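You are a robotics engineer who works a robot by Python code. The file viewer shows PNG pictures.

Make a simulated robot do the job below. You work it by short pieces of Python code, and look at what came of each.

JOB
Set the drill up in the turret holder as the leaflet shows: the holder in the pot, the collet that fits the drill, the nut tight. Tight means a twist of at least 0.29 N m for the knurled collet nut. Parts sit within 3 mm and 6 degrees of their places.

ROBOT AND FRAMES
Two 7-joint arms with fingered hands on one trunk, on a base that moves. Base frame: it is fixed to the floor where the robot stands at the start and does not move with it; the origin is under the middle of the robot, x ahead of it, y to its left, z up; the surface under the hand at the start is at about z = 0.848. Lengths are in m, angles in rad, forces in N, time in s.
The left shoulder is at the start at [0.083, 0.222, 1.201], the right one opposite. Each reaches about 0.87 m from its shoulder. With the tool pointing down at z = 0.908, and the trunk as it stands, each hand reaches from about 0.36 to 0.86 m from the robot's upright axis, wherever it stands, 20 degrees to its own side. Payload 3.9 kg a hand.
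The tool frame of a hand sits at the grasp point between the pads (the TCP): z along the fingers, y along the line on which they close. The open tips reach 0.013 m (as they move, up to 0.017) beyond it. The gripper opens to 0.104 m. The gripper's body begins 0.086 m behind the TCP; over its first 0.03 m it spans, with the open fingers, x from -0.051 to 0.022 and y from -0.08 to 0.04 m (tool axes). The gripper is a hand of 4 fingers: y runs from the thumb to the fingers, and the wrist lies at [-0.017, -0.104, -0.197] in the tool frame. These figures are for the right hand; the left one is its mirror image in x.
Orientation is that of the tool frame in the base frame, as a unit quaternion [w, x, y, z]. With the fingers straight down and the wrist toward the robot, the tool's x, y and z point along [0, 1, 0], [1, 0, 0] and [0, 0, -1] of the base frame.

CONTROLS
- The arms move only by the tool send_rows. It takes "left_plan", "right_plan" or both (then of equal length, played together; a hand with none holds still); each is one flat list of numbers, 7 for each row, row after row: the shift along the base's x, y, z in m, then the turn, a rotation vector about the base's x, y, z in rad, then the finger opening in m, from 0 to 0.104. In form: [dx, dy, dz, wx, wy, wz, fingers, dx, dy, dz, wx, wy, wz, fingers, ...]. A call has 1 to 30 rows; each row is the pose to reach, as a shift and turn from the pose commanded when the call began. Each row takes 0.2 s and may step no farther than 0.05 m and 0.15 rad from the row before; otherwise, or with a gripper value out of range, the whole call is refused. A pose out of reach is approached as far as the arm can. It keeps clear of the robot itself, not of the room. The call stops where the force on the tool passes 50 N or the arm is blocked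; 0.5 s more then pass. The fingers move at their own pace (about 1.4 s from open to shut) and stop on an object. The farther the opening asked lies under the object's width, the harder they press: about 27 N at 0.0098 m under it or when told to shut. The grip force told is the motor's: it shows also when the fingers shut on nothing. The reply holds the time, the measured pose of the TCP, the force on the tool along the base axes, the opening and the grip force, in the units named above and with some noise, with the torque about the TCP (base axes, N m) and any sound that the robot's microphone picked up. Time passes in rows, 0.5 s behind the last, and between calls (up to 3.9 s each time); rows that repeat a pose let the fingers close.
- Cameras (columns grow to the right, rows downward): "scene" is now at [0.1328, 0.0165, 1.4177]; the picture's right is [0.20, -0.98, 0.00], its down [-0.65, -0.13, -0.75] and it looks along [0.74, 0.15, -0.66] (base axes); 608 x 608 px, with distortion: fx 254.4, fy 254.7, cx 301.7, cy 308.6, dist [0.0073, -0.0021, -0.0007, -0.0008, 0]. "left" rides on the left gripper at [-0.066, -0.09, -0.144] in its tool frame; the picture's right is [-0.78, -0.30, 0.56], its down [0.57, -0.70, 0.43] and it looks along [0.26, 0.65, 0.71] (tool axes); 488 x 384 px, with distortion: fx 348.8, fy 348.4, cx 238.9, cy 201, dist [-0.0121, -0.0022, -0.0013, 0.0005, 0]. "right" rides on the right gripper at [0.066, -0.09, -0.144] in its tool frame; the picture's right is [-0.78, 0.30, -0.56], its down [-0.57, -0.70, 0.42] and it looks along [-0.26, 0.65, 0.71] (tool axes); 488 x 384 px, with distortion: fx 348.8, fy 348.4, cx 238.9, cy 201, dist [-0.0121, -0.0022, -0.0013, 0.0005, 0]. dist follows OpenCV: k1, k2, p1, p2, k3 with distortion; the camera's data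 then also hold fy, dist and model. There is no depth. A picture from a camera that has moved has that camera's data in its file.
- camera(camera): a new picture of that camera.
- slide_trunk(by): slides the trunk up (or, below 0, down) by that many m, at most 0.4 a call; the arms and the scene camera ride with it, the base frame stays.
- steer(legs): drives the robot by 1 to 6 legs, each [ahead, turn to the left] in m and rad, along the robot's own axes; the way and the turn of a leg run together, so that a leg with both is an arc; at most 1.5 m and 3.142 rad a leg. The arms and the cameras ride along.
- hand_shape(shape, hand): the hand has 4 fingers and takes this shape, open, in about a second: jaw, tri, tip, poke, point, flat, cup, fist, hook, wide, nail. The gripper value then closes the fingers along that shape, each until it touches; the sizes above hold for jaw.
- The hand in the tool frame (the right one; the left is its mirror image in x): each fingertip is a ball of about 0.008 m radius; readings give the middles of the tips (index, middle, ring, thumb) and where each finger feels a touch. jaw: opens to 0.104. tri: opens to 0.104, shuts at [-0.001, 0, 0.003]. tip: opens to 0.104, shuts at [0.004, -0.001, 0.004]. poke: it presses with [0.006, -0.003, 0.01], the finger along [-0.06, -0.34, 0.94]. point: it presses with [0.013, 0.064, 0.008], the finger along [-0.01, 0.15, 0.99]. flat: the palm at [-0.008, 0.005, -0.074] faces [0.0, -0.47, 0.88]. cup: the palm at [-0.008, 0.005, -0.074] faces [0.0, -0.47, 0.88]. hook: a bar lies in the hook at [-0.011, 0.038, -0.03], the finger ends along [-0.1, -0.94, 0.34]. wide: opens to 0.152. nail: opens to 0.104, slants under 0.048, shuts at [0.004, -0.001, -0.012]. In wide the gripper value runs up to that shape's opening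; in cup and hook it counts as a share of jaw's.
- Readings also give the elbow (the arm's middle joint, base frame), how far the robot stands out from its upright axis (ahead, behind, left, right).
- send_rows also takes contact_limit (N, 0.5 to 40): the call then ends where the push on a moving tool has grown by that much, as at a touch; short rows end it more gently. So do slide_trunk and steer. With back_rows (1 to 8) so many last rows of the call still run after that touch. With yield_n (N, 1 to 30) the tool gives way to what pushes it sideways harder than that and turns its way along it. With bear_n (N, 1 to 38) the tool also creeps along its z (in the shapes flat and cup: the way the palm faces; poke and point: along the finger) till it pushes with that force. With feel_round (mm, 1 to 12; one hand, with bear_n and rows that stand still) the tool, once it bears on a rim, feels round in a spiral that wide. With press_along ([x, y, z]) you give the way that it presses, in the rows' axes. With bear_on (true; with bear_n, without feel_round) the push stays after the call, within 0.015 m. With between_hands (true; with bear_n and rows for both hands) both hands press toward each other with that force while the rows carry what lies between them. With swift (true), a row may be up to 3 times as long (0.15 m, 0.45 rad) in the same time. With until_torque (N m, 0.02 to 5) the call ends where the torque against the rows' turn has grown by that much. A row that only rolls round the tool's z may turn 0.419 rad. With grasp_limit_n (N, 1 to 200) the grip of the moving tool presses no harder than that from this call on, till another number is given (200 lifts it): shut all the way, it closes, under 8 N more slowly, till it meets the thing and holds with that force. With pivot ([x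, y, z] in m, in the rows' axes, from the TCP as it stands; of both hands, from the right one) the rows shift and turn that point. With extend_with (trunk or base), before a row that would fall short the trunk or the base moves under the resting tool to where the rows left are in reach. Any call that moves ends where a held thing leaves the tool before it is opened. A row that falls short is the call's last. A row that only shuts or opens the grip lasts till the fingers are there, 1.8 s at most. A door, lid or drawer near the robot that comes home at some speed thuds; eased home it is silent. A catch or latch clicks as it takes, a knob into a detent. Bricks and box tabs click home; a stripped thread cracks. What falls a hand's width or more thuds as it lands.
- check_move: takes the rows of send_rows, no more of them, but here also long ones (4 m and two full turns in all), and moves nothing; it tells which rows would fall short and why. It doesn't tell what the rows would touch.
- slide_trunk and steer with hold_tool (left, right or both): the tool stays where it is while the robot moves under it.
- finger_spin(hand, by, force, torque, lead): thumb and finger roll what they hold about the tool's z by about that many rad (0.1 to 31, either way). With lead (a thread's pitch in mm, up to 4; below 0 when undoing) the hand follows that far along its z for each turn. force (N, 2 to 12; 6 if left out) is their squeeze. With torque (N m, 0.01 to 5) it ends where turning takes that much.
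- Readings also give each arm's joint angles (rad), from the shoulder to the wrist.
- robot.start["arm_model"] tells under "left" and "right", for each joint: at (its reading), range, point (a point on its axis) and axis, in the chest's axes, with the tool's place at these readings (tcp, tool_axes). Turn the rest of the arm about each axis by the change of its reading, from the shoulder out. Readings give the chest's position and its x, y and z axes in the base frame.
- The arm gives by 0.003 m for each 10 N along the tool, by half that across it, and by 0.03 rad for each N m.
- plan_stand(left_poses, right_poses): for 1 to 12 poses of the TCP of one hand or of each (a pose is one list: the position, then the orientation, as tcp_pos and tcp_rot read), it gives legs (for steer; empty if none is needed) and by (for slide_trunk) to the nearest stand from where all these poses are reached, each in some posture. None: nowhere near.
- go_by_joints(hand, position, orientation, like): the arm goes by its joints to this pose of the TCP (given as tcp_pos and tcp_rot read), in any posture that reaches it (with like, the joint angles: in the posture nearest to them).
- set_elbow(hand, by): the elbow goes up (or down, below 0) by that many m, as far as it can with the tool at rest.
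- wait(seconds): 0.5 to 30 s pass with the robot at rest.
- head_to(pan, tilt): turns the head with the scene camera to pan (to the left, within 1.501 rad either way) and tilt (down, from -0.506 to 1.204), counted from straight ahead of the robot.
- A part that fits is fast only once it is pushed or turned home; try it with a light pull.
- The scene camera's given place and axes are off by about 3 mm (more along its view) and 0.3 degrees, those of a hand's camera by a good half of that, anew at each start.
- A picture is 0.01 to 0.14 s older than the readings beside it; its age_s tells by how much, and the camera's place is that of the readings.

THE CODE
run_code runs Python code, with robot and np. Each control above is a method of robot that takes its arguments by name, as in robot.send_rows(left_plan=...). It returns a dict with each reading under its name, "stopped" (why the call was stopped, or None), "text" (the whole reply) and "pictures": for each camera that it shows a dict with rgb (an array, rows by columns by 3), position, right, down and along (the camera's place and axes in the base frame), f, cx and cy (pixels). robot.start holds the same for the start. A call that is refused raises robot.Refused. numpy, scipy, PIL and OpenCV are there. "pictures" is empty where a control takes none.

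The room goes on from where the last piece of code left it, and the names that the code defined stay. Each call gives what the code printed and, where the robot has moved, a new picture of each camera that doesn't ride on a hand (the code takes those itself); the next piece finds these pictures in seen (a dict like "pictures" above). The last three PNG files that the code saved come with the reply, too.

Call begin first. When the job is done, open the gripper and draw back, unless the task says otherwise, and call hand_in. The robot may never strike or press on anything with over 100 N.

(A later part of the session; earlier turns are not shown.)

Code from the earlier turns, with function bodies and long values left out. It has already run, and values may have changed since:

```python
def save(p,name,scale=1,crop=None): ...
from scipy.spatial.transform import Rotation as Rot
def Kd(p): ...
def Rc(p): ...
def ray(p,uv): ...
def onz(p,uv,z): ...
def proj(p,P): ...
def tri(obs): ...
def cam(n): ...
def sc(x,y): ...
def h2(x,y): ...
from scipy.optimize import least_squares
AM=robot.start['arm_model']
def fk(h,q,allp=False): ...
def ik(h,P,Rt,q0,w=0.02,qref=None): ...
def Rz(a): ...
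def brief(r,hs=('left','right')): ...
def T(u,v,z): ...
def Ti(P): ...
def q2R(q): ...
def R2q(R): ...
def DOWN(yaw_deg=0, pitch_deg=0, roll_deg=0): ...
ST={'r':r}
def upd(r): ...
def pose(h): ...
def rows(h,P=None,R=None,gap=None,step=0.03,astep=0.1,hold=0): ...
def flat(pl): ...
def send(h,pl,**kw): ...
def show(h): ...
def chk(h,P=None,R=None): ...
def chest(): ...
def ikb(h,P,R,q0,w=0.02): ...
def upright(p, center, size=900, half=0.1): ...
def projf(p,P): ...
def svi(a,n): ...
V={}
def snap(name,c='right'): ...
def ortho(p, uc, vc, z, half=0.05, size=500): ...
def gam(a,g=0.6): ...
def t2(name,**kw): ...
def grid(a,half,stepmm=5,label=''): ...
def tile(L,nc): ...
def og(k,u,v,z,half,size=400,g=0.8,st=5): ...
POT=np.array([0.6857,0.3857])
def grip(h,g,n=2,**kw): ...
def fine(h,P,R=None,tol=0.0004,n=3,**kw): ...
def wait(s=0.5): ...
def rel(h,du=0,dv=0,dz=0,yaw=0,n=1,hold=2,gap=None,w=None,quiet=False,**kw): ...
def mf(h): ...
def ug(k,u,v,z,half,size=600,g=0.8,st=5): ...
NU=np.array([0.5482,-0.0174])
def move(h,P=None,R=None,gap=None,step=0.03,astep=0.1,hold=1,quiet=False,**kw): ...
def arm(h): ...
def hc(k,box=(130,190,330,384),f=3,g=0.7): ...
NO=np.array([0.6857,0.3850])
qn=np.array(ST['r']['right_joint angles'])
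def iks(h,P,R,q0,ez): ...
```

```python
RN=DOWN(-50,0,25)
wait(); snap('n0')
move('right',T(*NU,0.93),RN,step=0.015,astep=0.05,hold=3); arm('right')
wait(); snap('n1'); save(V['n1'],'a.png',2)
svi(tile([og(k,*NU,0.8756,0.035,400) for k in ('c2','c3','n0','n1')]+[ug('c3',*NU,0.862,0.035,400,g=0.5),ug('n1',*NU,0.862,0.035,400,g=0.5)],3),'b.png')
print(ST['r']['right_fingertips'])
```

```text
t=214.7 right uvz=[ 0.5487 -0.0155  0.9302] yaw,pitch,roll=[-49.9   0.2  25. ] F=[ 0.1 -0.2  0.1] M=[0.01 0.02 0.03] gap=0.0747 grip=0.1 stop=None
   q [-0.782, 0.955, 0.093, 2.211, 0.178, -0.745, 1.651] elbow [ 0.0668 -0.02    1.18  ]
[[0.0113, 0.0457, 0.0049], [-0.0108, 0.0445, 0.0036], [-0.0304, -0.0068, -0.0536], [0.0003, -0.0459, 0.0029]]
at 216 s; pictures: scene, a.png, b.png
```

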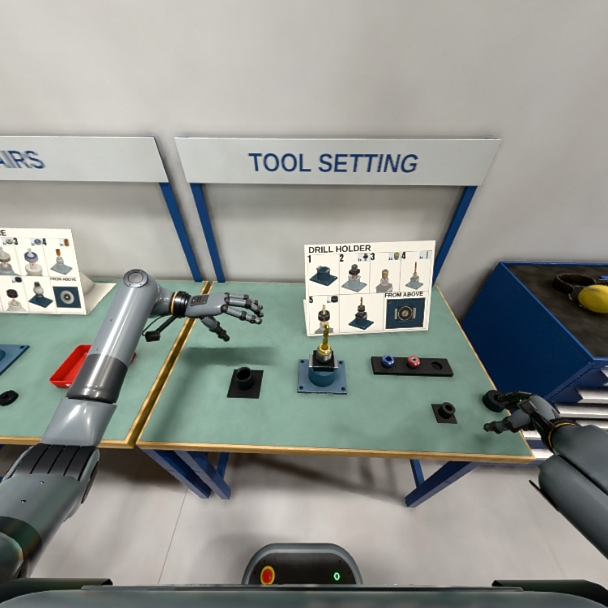

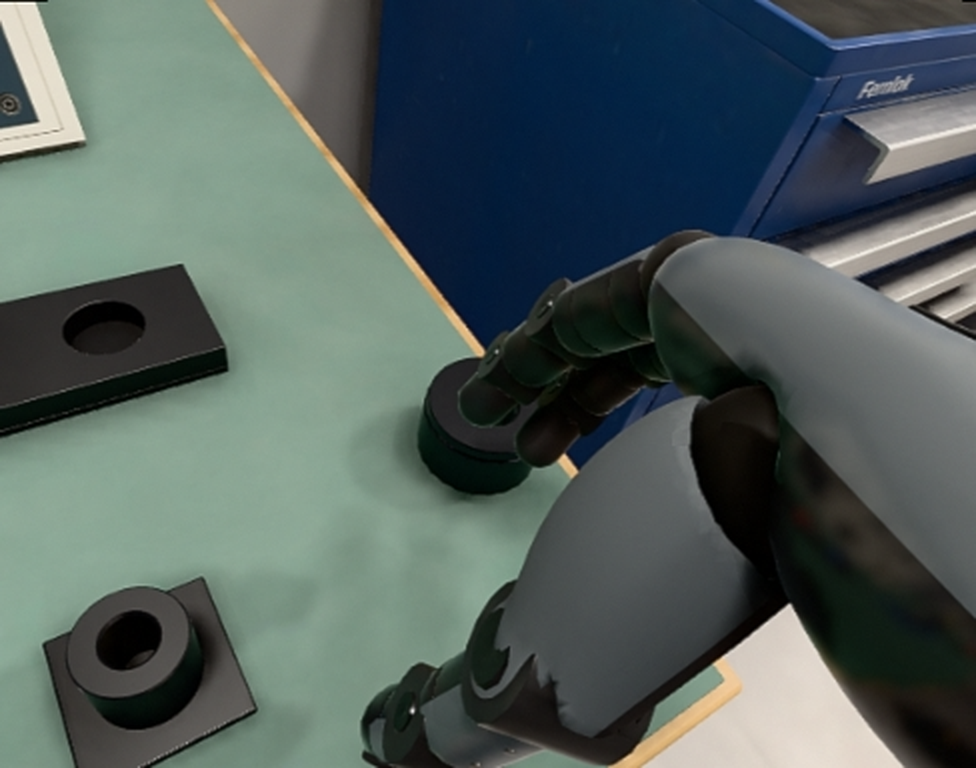

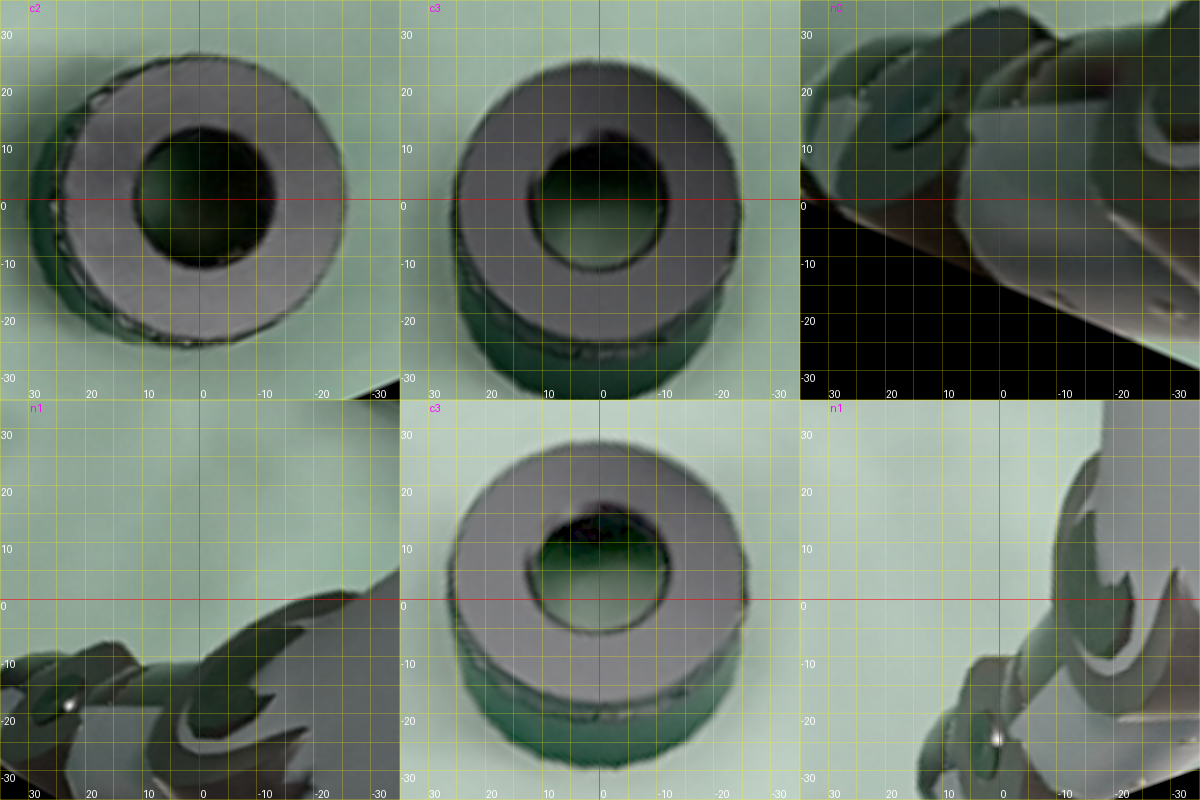

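```python
save(V['n0'],'a.png',2)
print(Ti(onz(V['n1'],h2(487,408),0.8756)))
snap('s1','scene'); wait(2); snap('s2','scene'); snap('n2')
svi(np.hstack([hc('s1',(420,350,560,480),4),hc('s2',(420,350,560,480),4)]),'b.png')
move('right',T(0.59,-0.085,0.99),RN,step=0.015,astep=0.05,hold=3); arm('right')
wait(); snap('n3'); save(V['n3'],'c.png',2)
```

```text
[ 0.616  -0.0767  0.8756]
t=219.6 right uvz=[ 0.59   -0.0852  0.9896] yaw,pitch,roll=[-49.9   0.2  25. ] F=[-0.5  0.1  0. ] M=[ 0.02 -0.01  0.02] gap=0.0747 grip=0.0 stop=None
   q [-0.778, 1.189, 0.304, 2.112, 0.557, -0.717, 1.555] elbow [ 0.1053 -0.0565  1.226 ]
at 220 s; pictures: scene, a.png, b.png, c.png
```

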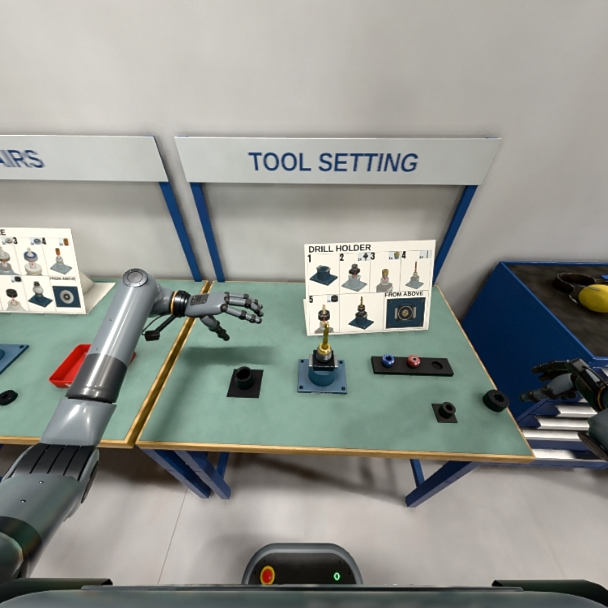

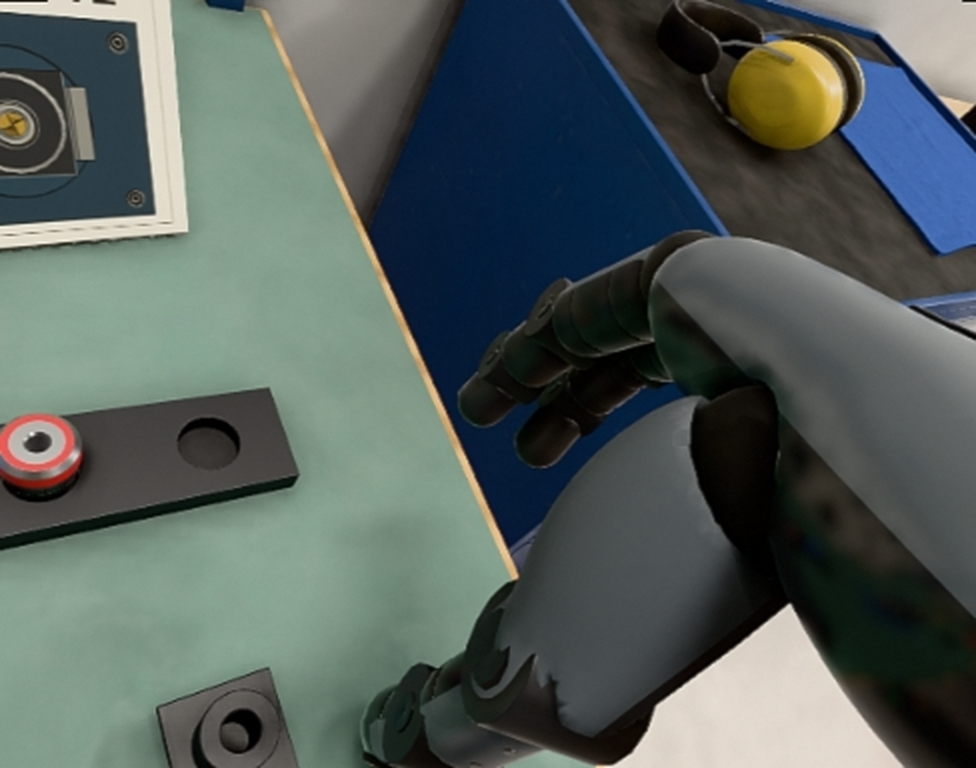

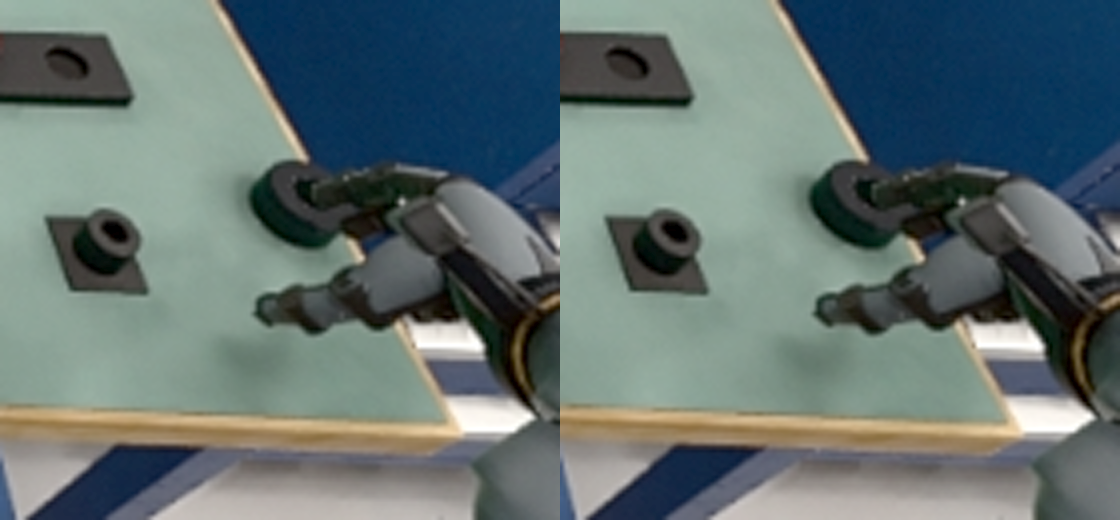

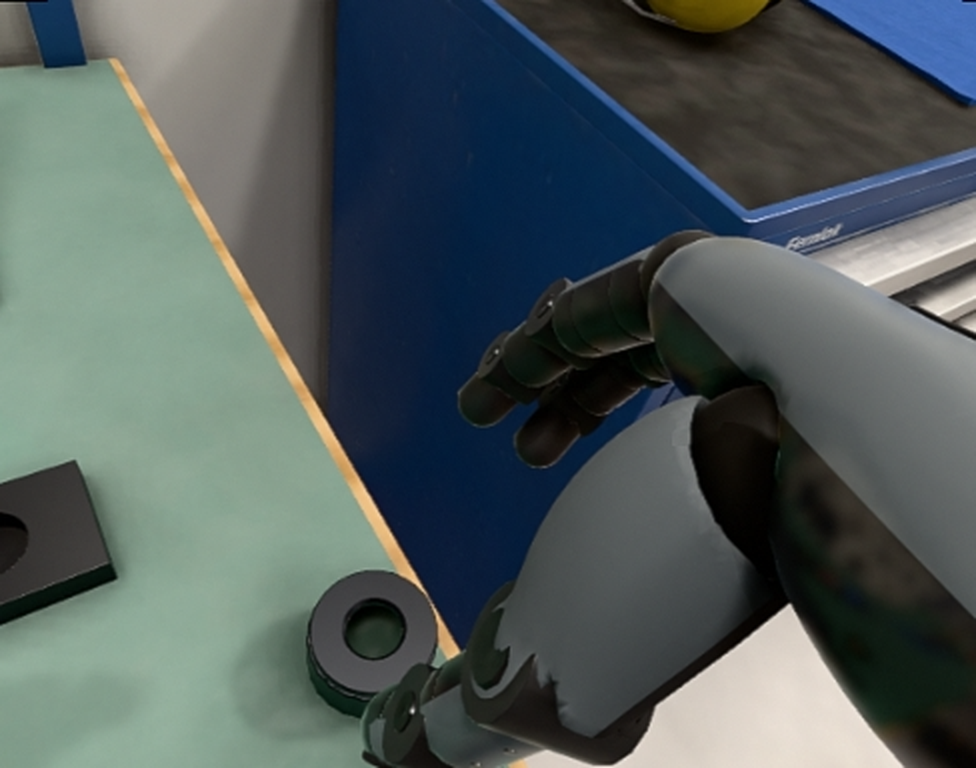

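```python
c=Ti(onz(V['n3'],h2(374,629),0.8756)); print(c)
NU2=c[:2]
move('right',T(*NU2,0.925),RN,gap=0.08,step=0.012,astep=0.05,hold=3); arm('right')
wait(); snap('n4'); save(V['n4'],'a.png',2)
svi(tile([og(k,*NU2,0.8756,0.035,400) for k in ('n2','n3','n4')],3),'b.png')
```

```text
[ 0.6165 -0.0776  0.8756]
t=222.1 right uvz=[ 0.6172 -0.0791  0.9254] yaw,pitch,roll=[-49.8  -0.2  25. ] F=[ 0.2  0.3 -0.3] M=[ 0.02 -0.02  0.  ] gap=0.0803 grip=0.0 stop=None
   q [-0.543, 1.131, 0.031, 1.939, 0.419, -0.665, 1.597] elbow [ 0.1359 -0.0528  1.1831]
at 223 s; pictures: scene, a.png, b.png
```

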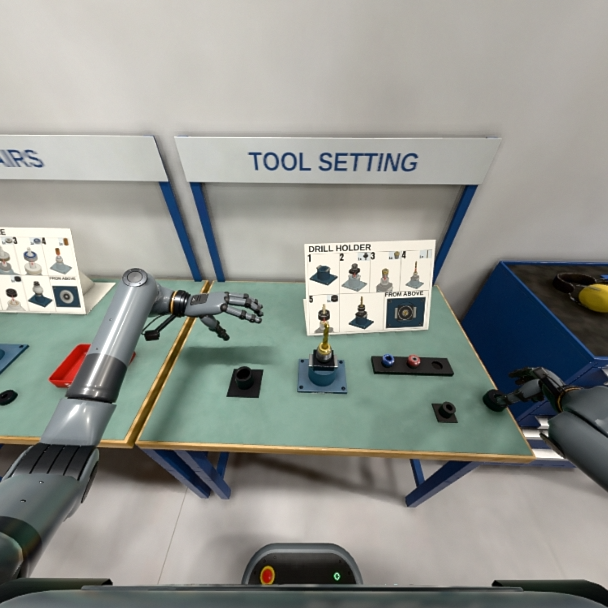

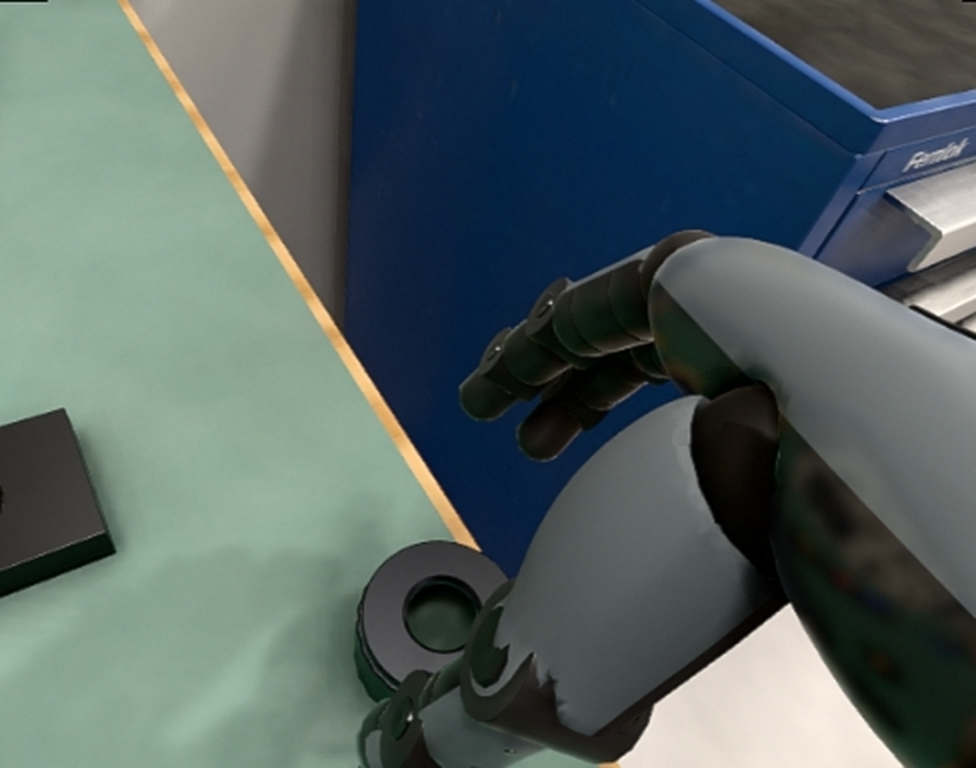

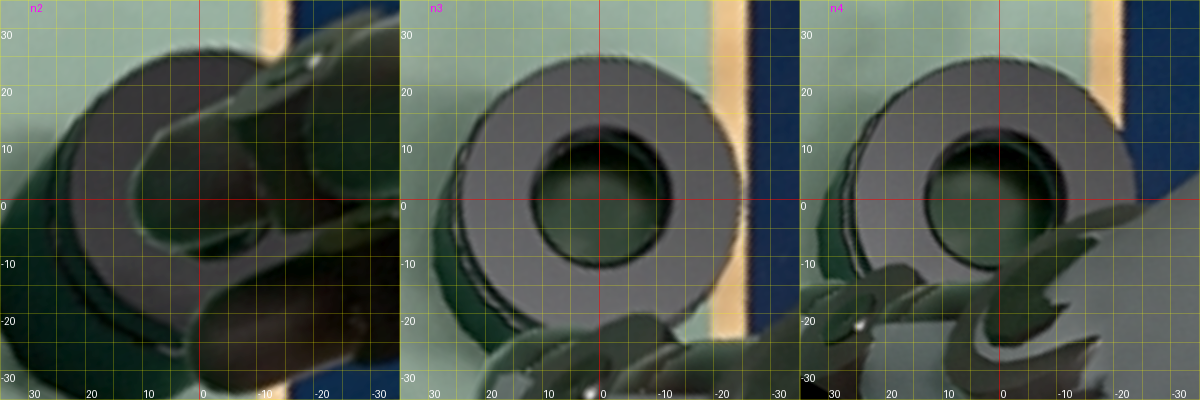

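```python
NU2=np.array([0.616,-0.0768]); GC=np.array([-0.0015,-0.0005,0.0035])
tg=T(*NU2,0)-RN@GC; tg[2]=0.870
print(Ti(tg))
move('right',tg+[0,0,0.025],RN,step=0.008,hold=2,contact_limit=3)
move('right',tg,RN,step=0.004,hold=3,contact_limit=3); mf('right')
snap('n5'); save(V['n5'],'a.png',2)
svi(og('n5',*NU2,0.878,0.05,600),'b.png')
p,R=pose('right'); print([Ti(p+R@np.array(f)) for f in ST['r']['right_fingertips']])
```

```text
[ 0.6162 -0.0773  0.87  ]
t=224.6 right uvz=[ 0.6138 -0.0769  0.8929] yaw,pitch,roll=[-50.3  -0.3  25.1] F=[-0.2  0.   0.7] M=[ 0.02 -0.    0.01] gap=0.0803 grip=0.0 stop=None
t=226.5 right uvz=[ 0.6187 -0.0773  0.8704] yaw,pitch,roll=[-50.3   0.2  24.9] F=[-0.6  0.6  0.5] M=[ 0.01  0.02 -0.02] gap=0.0803 grip=0.1 stop=None
   meanF [-0.02 -0.43  0.09]
[array([ 0.657 , -0.1061,  0.8721]), array([ 0.6437, -0.1191,  0.8623]), array([ 0.5758, -0.104 ,  0.9062]), array([ 0.589 , -0.0392,  0.8673])]
at 227 s; pictures: scene, a.png, b.png
```

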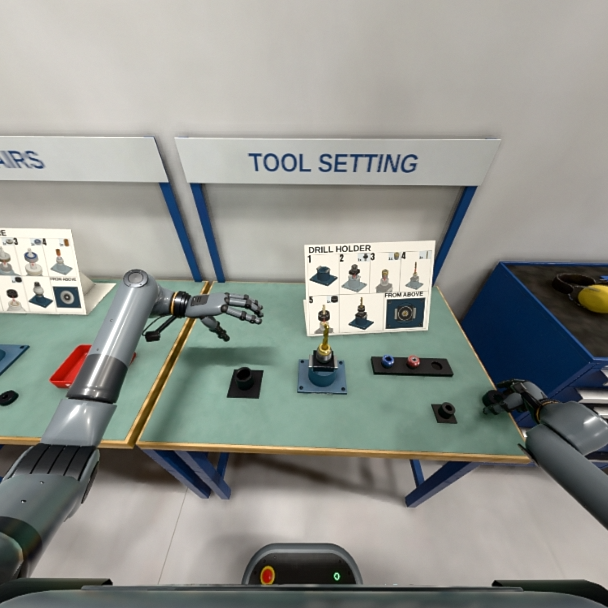

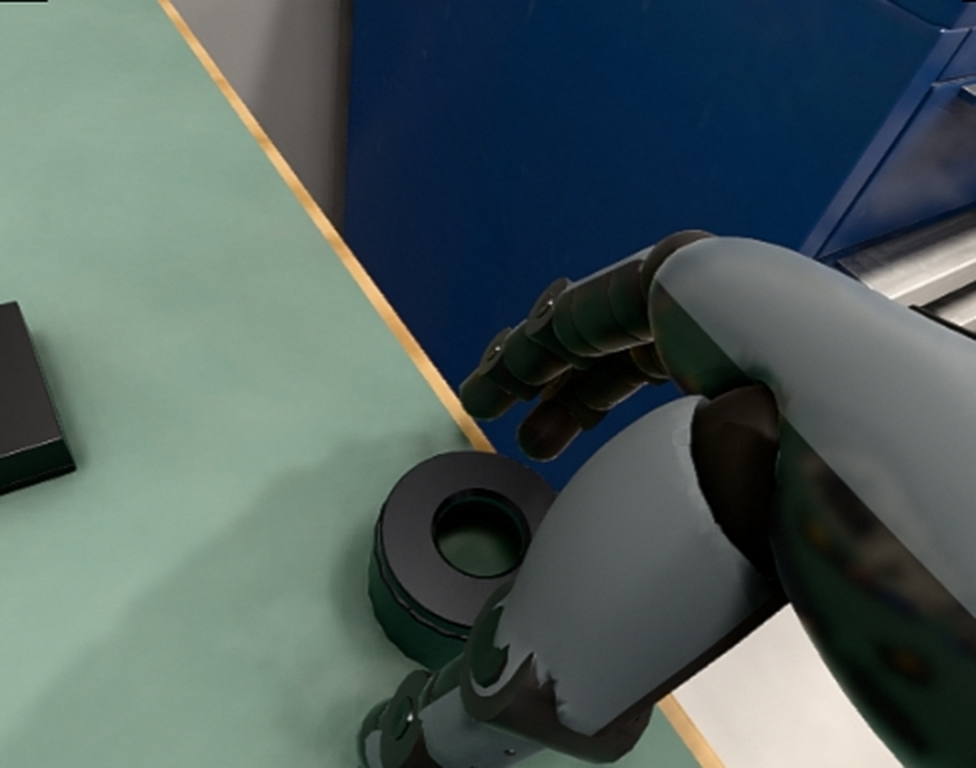

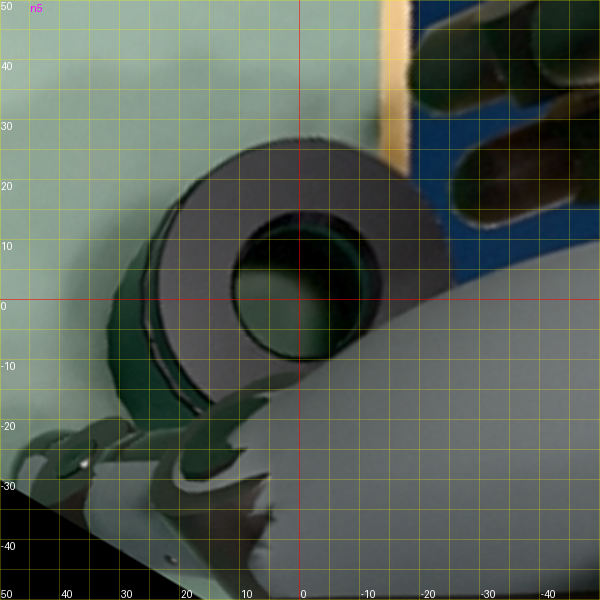

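```python
r=rel('right',du=-0.0005,dv=-0.001,dz=-0.0005,gap=0.064,hold=3)
r=grip('right',0.0,n=5,grasp_limit_n=5); show('right'); mf('right')
snap('n6')
r=grip('right',0.0,n=6,grasp_limit_n=14); show('right'); mf('right')
p,R=pose('right'); print([None if f is None else Ti(p+R@np.array(f)) for f in r['right_touch']])
snap('n7')
svi(np.hstack([hc('n6',g=0.5),hc('n7',g=0.5)]),'b.png')
```

```text
t=227.8 right uvz=[ 0.6179 -0.0779  0.8712] yaw,pitch,roll=[-50.3   0.2  24.9] F=[0.3 0.1 0.4] M=[-0.02 -0.04 -0.03] gap=0.0635 grip=0.1 stop=None
   meanF [-0.3  -0.2   0.02]
t=229.8 right uvz=[ 0.6181 -0.0777  0.871 ] yaw,pitch,roll=[-50.3   0.2  24.9] F=[0.7 0.2 0.4] M=[ 0.01 -0.02  0.  ] gap=0.0458 grip=4.9 stop=None
   meanF [ 0.47  0.04 -0.1 ]
   extra {'right_touch': [[0.0068, 0.0247, 0.0037], [-0.0094, 0.0236, 0.0053], None, [-0.0005, -0.026, 0.0026]]}
t=231.1 right uvz=[ 0.6181 -0.0778  0.8712] yaw,pitch,roll=[-50.2   0.3  24.8] F=[ 1.5 -0.6  0.6] M=[-0.02 -0.04  0.06] gap=0.0426 grip=13.7 stop=None
   meanF [0.45 0.31 0.14]
   extra {'right_touch': [[0.0066, 0.0236, 0.0028], [-0.01, 0.0229, 0.005], None, [0.0003, -0.0258, 0.0035]]}
[array([ 0.6387, -0.0913,  0.8716]), array([ 0.6274, -0.0999,  0.8626]), None, array([ 0.6029, -0.0569,  0.868 ])]
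at 231 s; pictures: scene, b.png
```

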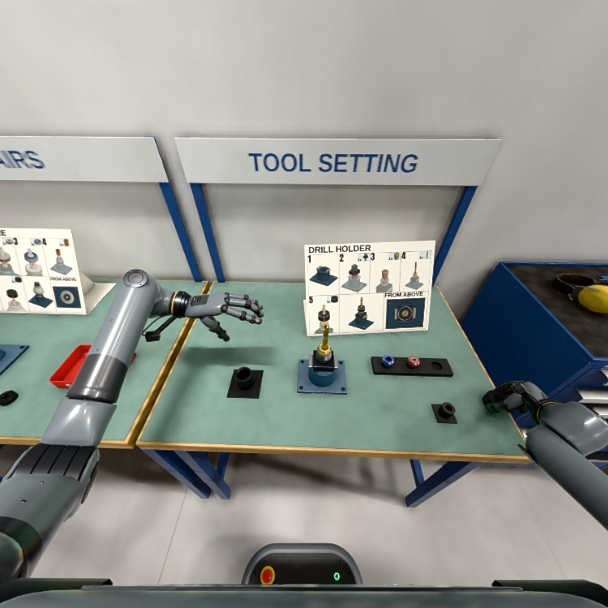

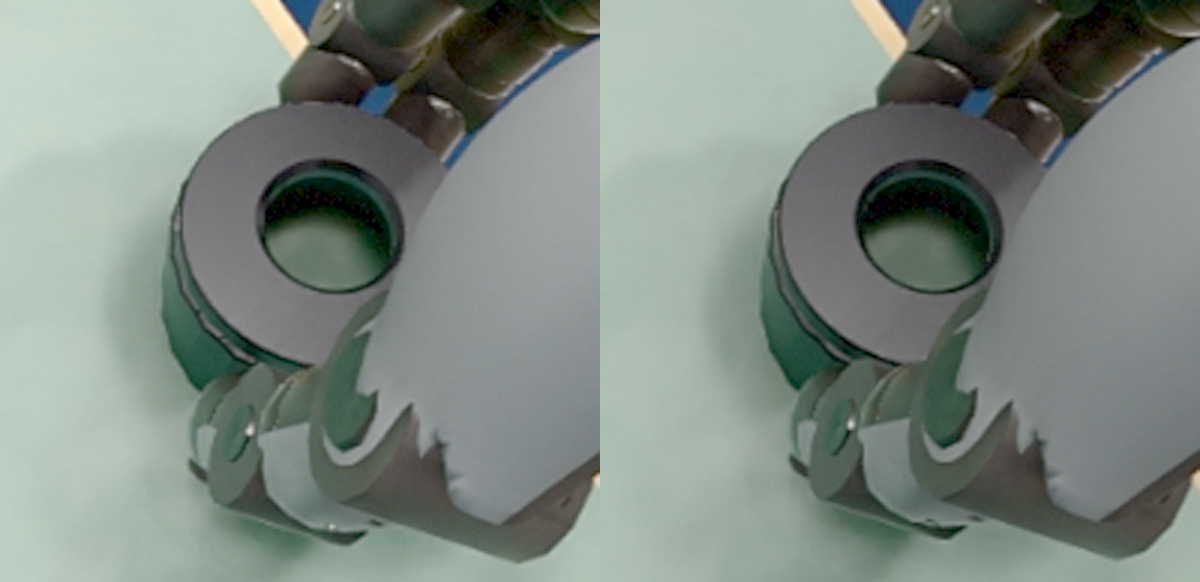

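```python
r=grip('right',0.0,n=4,grasp_limit_n=18)
PN=pose('right'); snap('n8')
r=rel('right',dz=0.012,n=6,hold=3)
snap('n9')
svi(np.hstack([hc('n8',g=0.5),hc('n9',g=0.5)]),'b.png')
if r['right_mean force'][2]<-0.5:
    move('right',T(0.61,-0.03,0.98),RN,step=0.012); arm('right')
    chk('right',T(0.62,0.12,1.13),DOWN(-30,0,25))
```

```text
t=233.9 right uvz=[ 0.6183 -0.0769  0.8829] yaw,pitch,roll=[-50.4   0.1  24.7] F=[-0.1  0.6 -2. ] M=[0.   0.   0.02] gap=0.0418 grip=18.0 stop=None
   meanF [ 0.29 -0.22 -1.91]
   extra {'right_touch': [[0.007, 0.024, 0.0032], [-0.0099, 0.0237, 0.0053], None, [0.0004, -0.0261, 0.0037]]}
t=236.3 right uvz=[ 0.6094 -0.0301  0.9819] yaw,pitch,roll=[-50.   -0.1  25. ] F=[ 0.6 -0.6 -2.1] M=[ 0.   -0.01 -0.01] gap=0.0416 grip=18.3 stop=None
   q [-0.632, 1.152, 0.145, 2.175, 0.414, -0.841, 1.665] elbow [ 0.1242 -0.0572  1.2004]
every row is in reach
right fingertips at the last pose, as now bent (base frame): [[0.655, -0.074, 1.128], [0.642, -0.087, 1.12], [0.586, -0.094, 1.173], [0.607, -0.036, 1.125]]
at 236 s; pictures: scene, b.png
```

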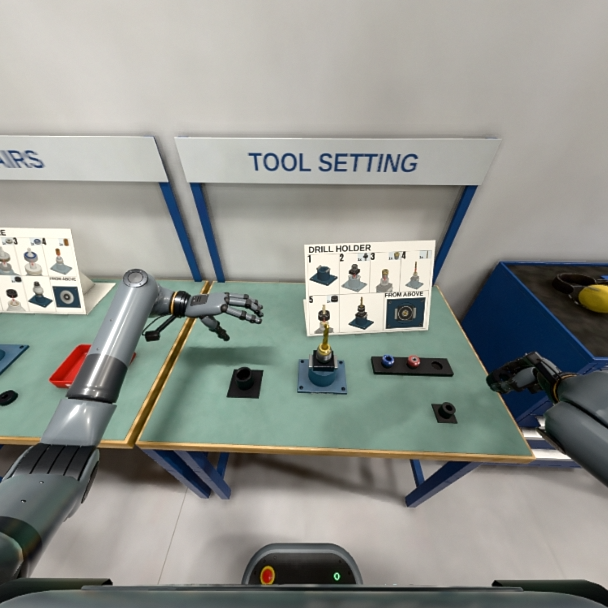

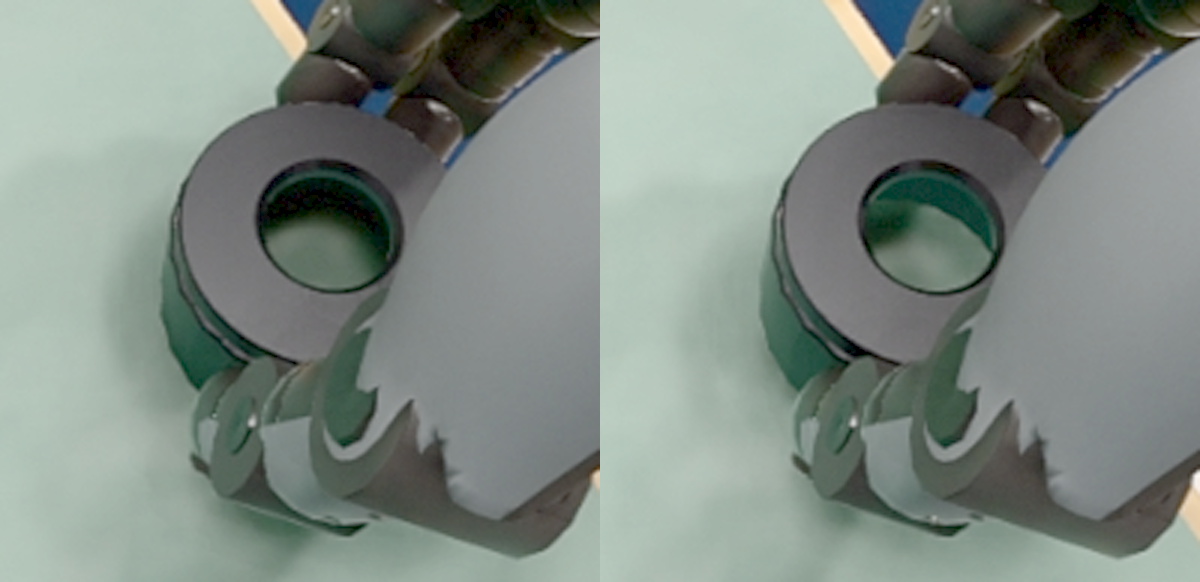

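```python
move('right',T(0.64,0.14,1.13),DOWN(-30,0,25),step=0.015,astep=0.05); arm('right')
chk('right',T(0.686,0.386,1.125),DOWN(0,0,25))
move('right',T(0.686,0.385,1.125),DOWN(0,0,25),step=0.015,astep=0.05,hold=3); arm('right'); mf('right')
wait(); snap('l17','left'); snap('n10')
save(V['l17'],'a.png',2); save(V['n10'],'b.png',2)
svi(tile([ug('l17',*POT,1.08,0.07,g=0.6),ug('n10',*POT,1.08,0.06,g=0.6)],2),'c.png')
```

```text
t=239.9 right uvz=[0.6394 0.1397 1.1282] yaw,pitch,roll=[-29.8  -0.2  25. ] F=[ 0.5  0.2 -2.2] M=[-0.   -0.03  0.  ] gap=0.0416 grip=18.4 stop=None
   q [-0.377, 1.492, 0.246, 2.477, 0.836, -1.054, 1.646] elbow [ 0.2041 -0.0845  1.2779]
every row is in reach
right fingertips at the last pose, as now bent (base frame): [[0.797, 0.178, 1.125], [0.793, 0.16, 1.117], [0.747, 0.126, 1.17], [0.737, 0.187, 1.122]]
t=243.9 right uvz=[0.6861 0.3845 1.1259] yaw,pitch,roll=[ 0.2  0.5 25.1] F=[-0.2  0.  -1.9] M=[-0.    0.04  0.01] gap=0.0426 grip=17.8 stop=None
   q [0.768, 1.07, -0.796, 2.285, 0.785, -1.183, 1.482] elbow [ 0.4048 -0.0061  1.2157]
   meanF [ 0.13  0.01 -2.42]
   extra {'right_touch': [[0.0074, 0.024, 0.0037], [-0.0103, 0.0236, 0.004], None, [-0.0001, -0.0261, 0.0031]]}
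at 244 s; pictures: scene, a.png, b.png, c.png
```

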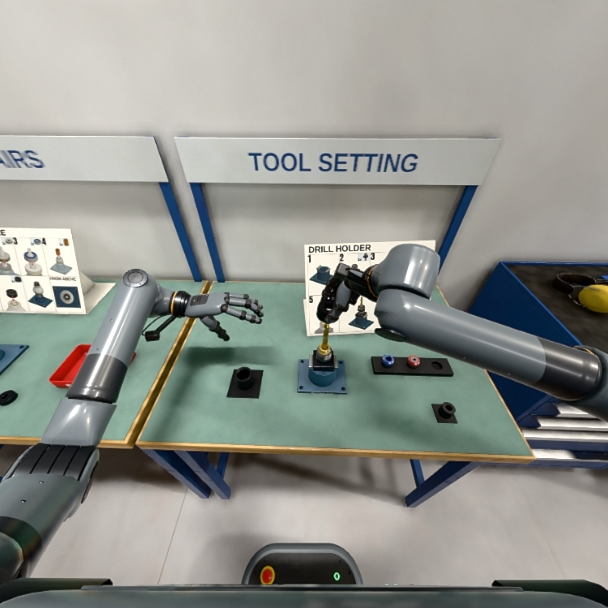

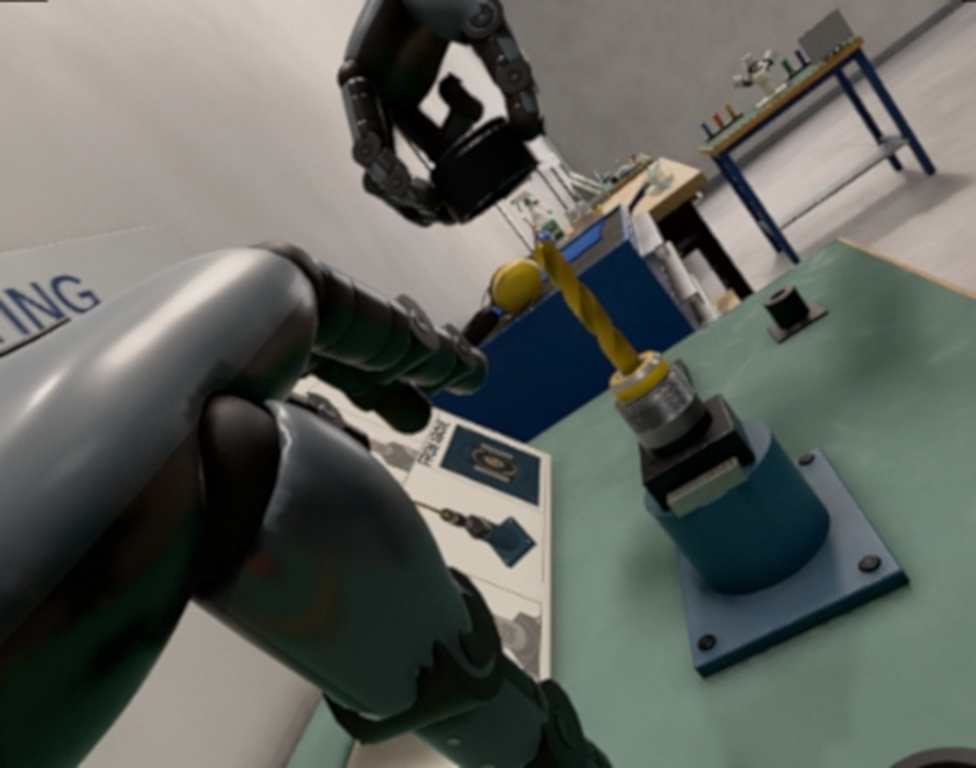

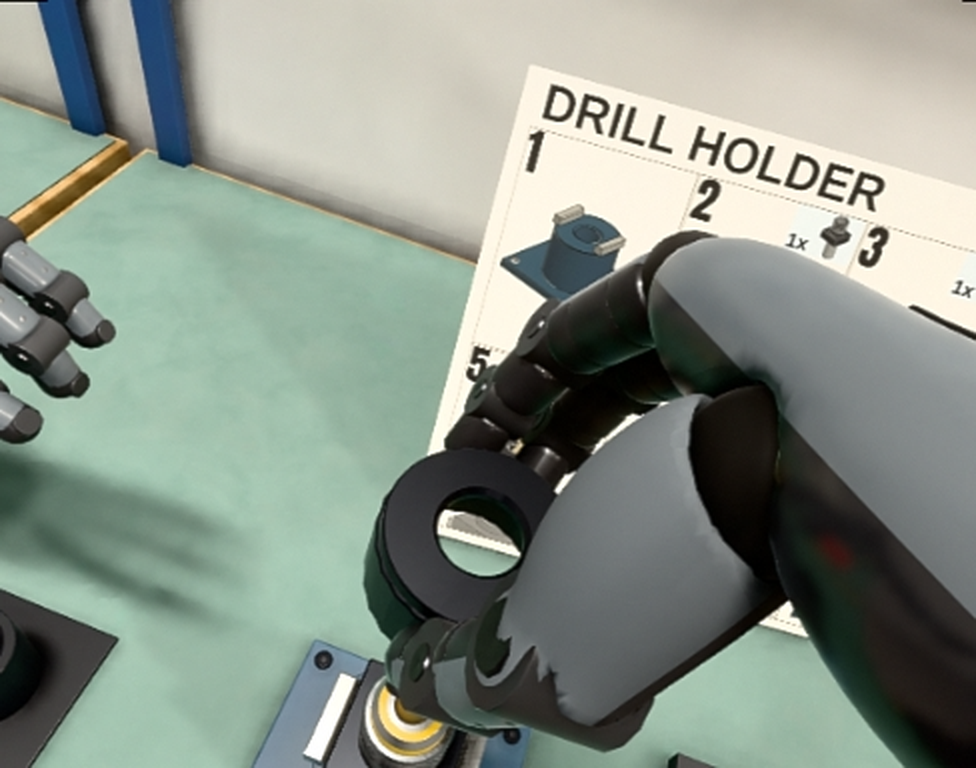

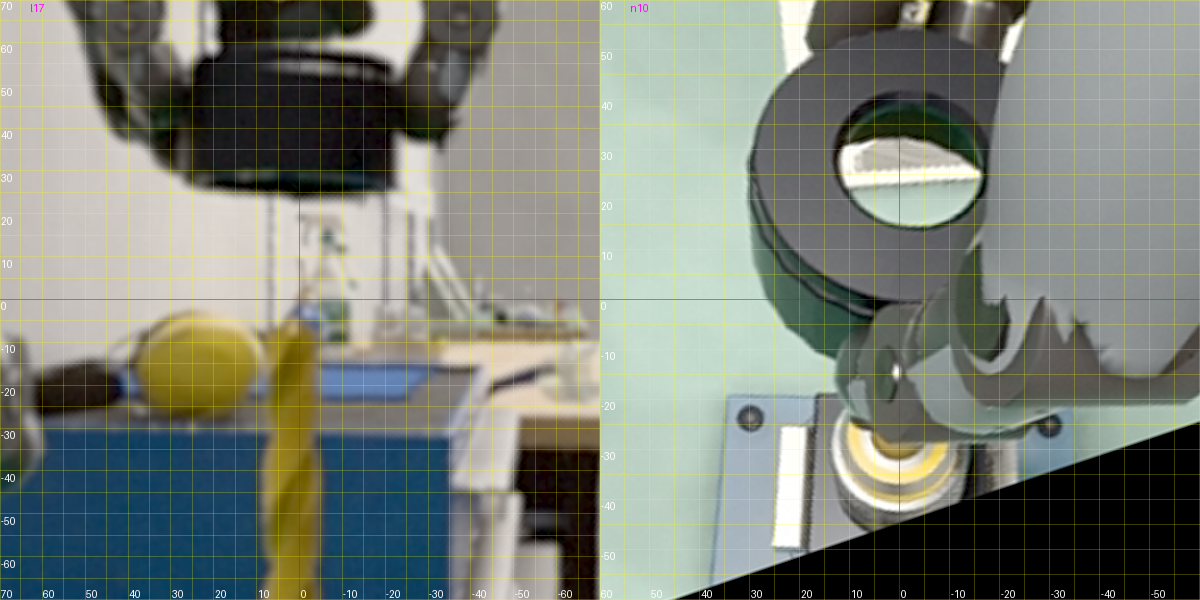

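```python
r=rel('right',dv=0.0015,dz=-0.02,n=5,hold=1,quiet=True)
r=rel('right',dz=-0.05,n=14,hold=2,contact_limit=2.5)
snap('n11')
if not r['stopped']: r=rel('right',dz=-0.038,n=12,hold=3,contact_limit=2.5)
arm('right')
snap('l18','left'); snap('n12'); snap('s3','scene')
save(V['l18'],'a.png',2); save(V['n12'],'b.png',2)
svi(tile([ug('l18',*POT,1.0,0.045,g=0.55),ug('n12',*POT,1.0,0.045,g=0.55)],2),'c.png')
```

```text
t=249.2 right uvz=[0.6867 0.3866 1.0533] yaw,pitch,roll=[ 0.2  0.5 25.1] F=[-0.2  0.  -2.1] M=[ 0.02 -0.04  0.01] gap=0.0426 grip=17.6 stop=None
   meanF [ 0.2   0.18 -2.2 ]
   extra {'right_touch': [[0.007, 0.0237, 0.0027], [-0.0099, 0.0241, 0.004], None, [-0.0005, -0.0263, 0.003]]}
t=252.6 right uvz=[0.6843 0.3856 1.0173] yaw,pitch,roll=[ 0.2  0.5 25.1] F=[ 1.2  0.2 -2.5] M=[-0.01 -0.    0.04] gap=0.0424 grip=18.3 stop=None
   meanF [ 0.28  0.08 -2.18]
   extra {'right_touch': [[0.007, 0.0238, 0.0033], [-0.0104, 0.0244, 0.0049], None, [-0.0003, -0.0259, 0.0031]]}
   q [0.599, 0.983, -0.944, 2.166, 0.497, -1.011, 1.496] elbow [ 0.3843 -0.0005  1.1692]
at 253 s; pictures: scene, a.png, b.png, c.png
```

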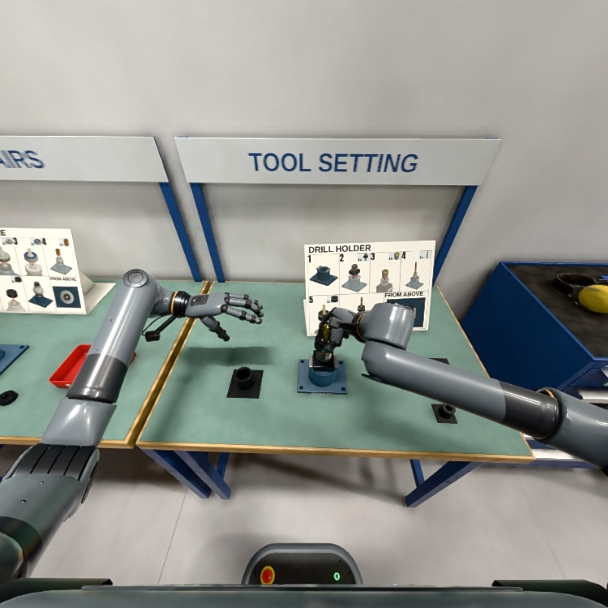

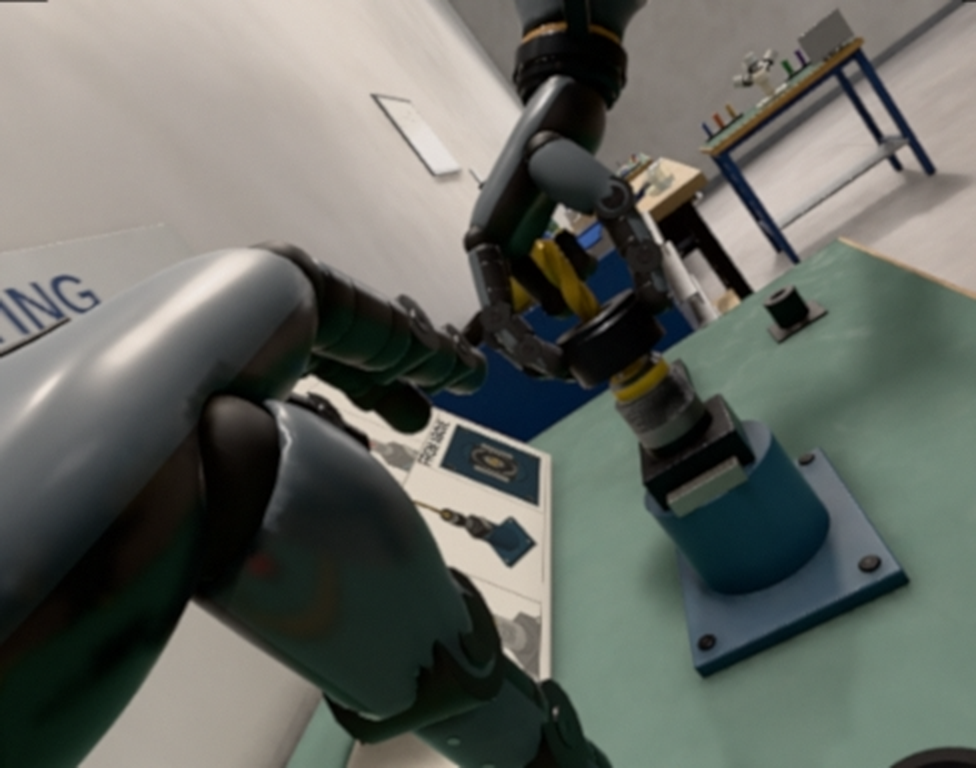

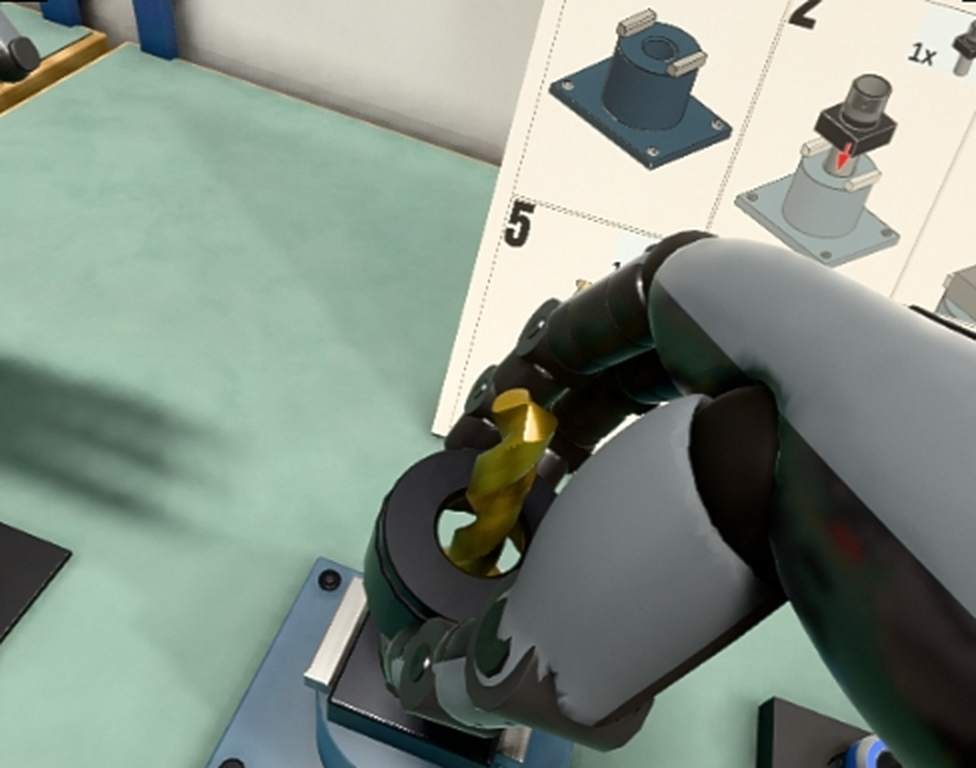

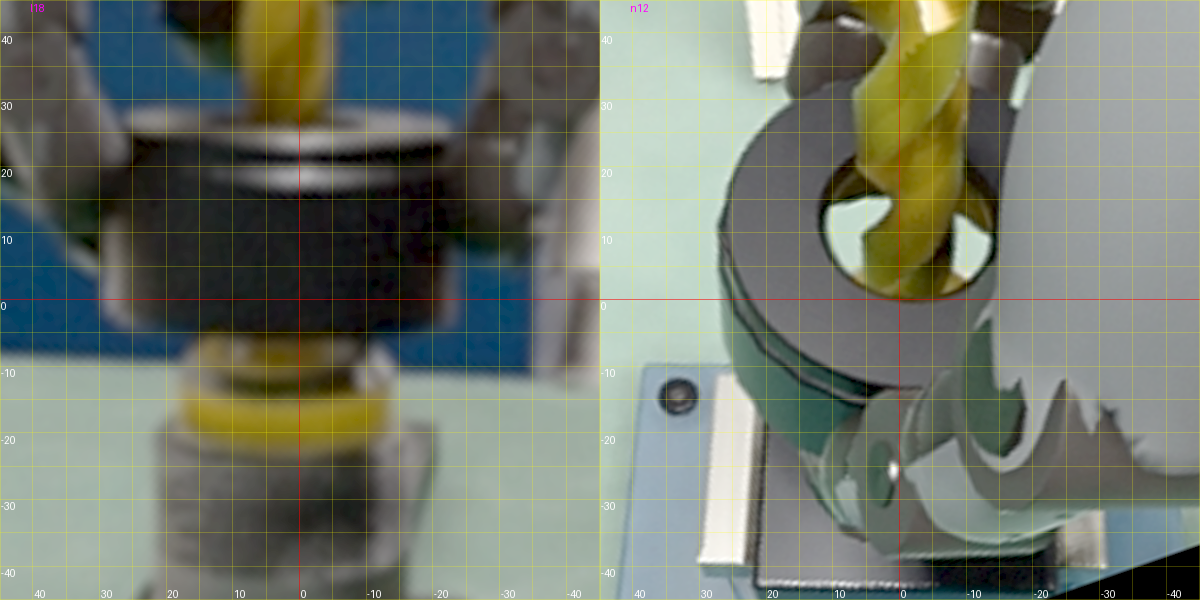

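```python
r=rel('right',w=[0,1.1,0],hold=2)
r=rel('right',dz=-0.03,n=20,hold=2,contact_limit=3.5)
wait(); mf('right')
snap('l19','left'); snap('n13')
svi(tile([ug('l19',*POT,0.98,0.045,g=0.55),ug('n13',*POT,1.0,0.045,g=0.55)],2),'c.png')
```

```text
t=253.3 right uvz=[0.6844 0.3859 1.0169] yaw,pitch,roll=[ 0.1 -0.9 25. ] F=[-0.5  0.5 -2.8] M=[ 0.01  0.02 -0.02] gap=0.0416 grip=18.1 stop=None
   meanF [-0.44  0.12 -2.12]
   extra {'right_touch': [[0.0072, 0.0236, 0.003], [-0.01, 0.0238, 0.0047], None, [0.0003, -0.026, 0.0023]]}
t=257.6 right uvz=[0.6885 0.3857 0.9935] yaw,pitch,roll=[ 0.1 -0.4 24.9] F=[-1.1 -0.6 -2.2] M=[-0.07 -0.11  0.07] gap=0.0413 grip=18.1 stop=stopped in row 19 (right hand): the force on the tool changed by as much as was asked; the commanded pose now lies on the row's line, as far along as the tool got
   extra {'right_touch': [[0.007, 0.0236, 0.0028], [-0.0108, 0.0241, 0.0053], None, [0.0007, -0.0267, 0.0036]], 'stopped in row 19 (right hand)': "the force on the tool changed by as much as was asked; the commanded pose now lies on the row's line, as far along as the tool got"}
   meanF [-0.57 -0.95 -1.34]
   extra {'right_touch': [[0.0071, 0.0231, 0.0023], [-0.0101, 0.0248, 0.0047], None, [-0.0005, -0.0258, 0.0033]]}
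at 258 s; pictures: scene, c.png
```

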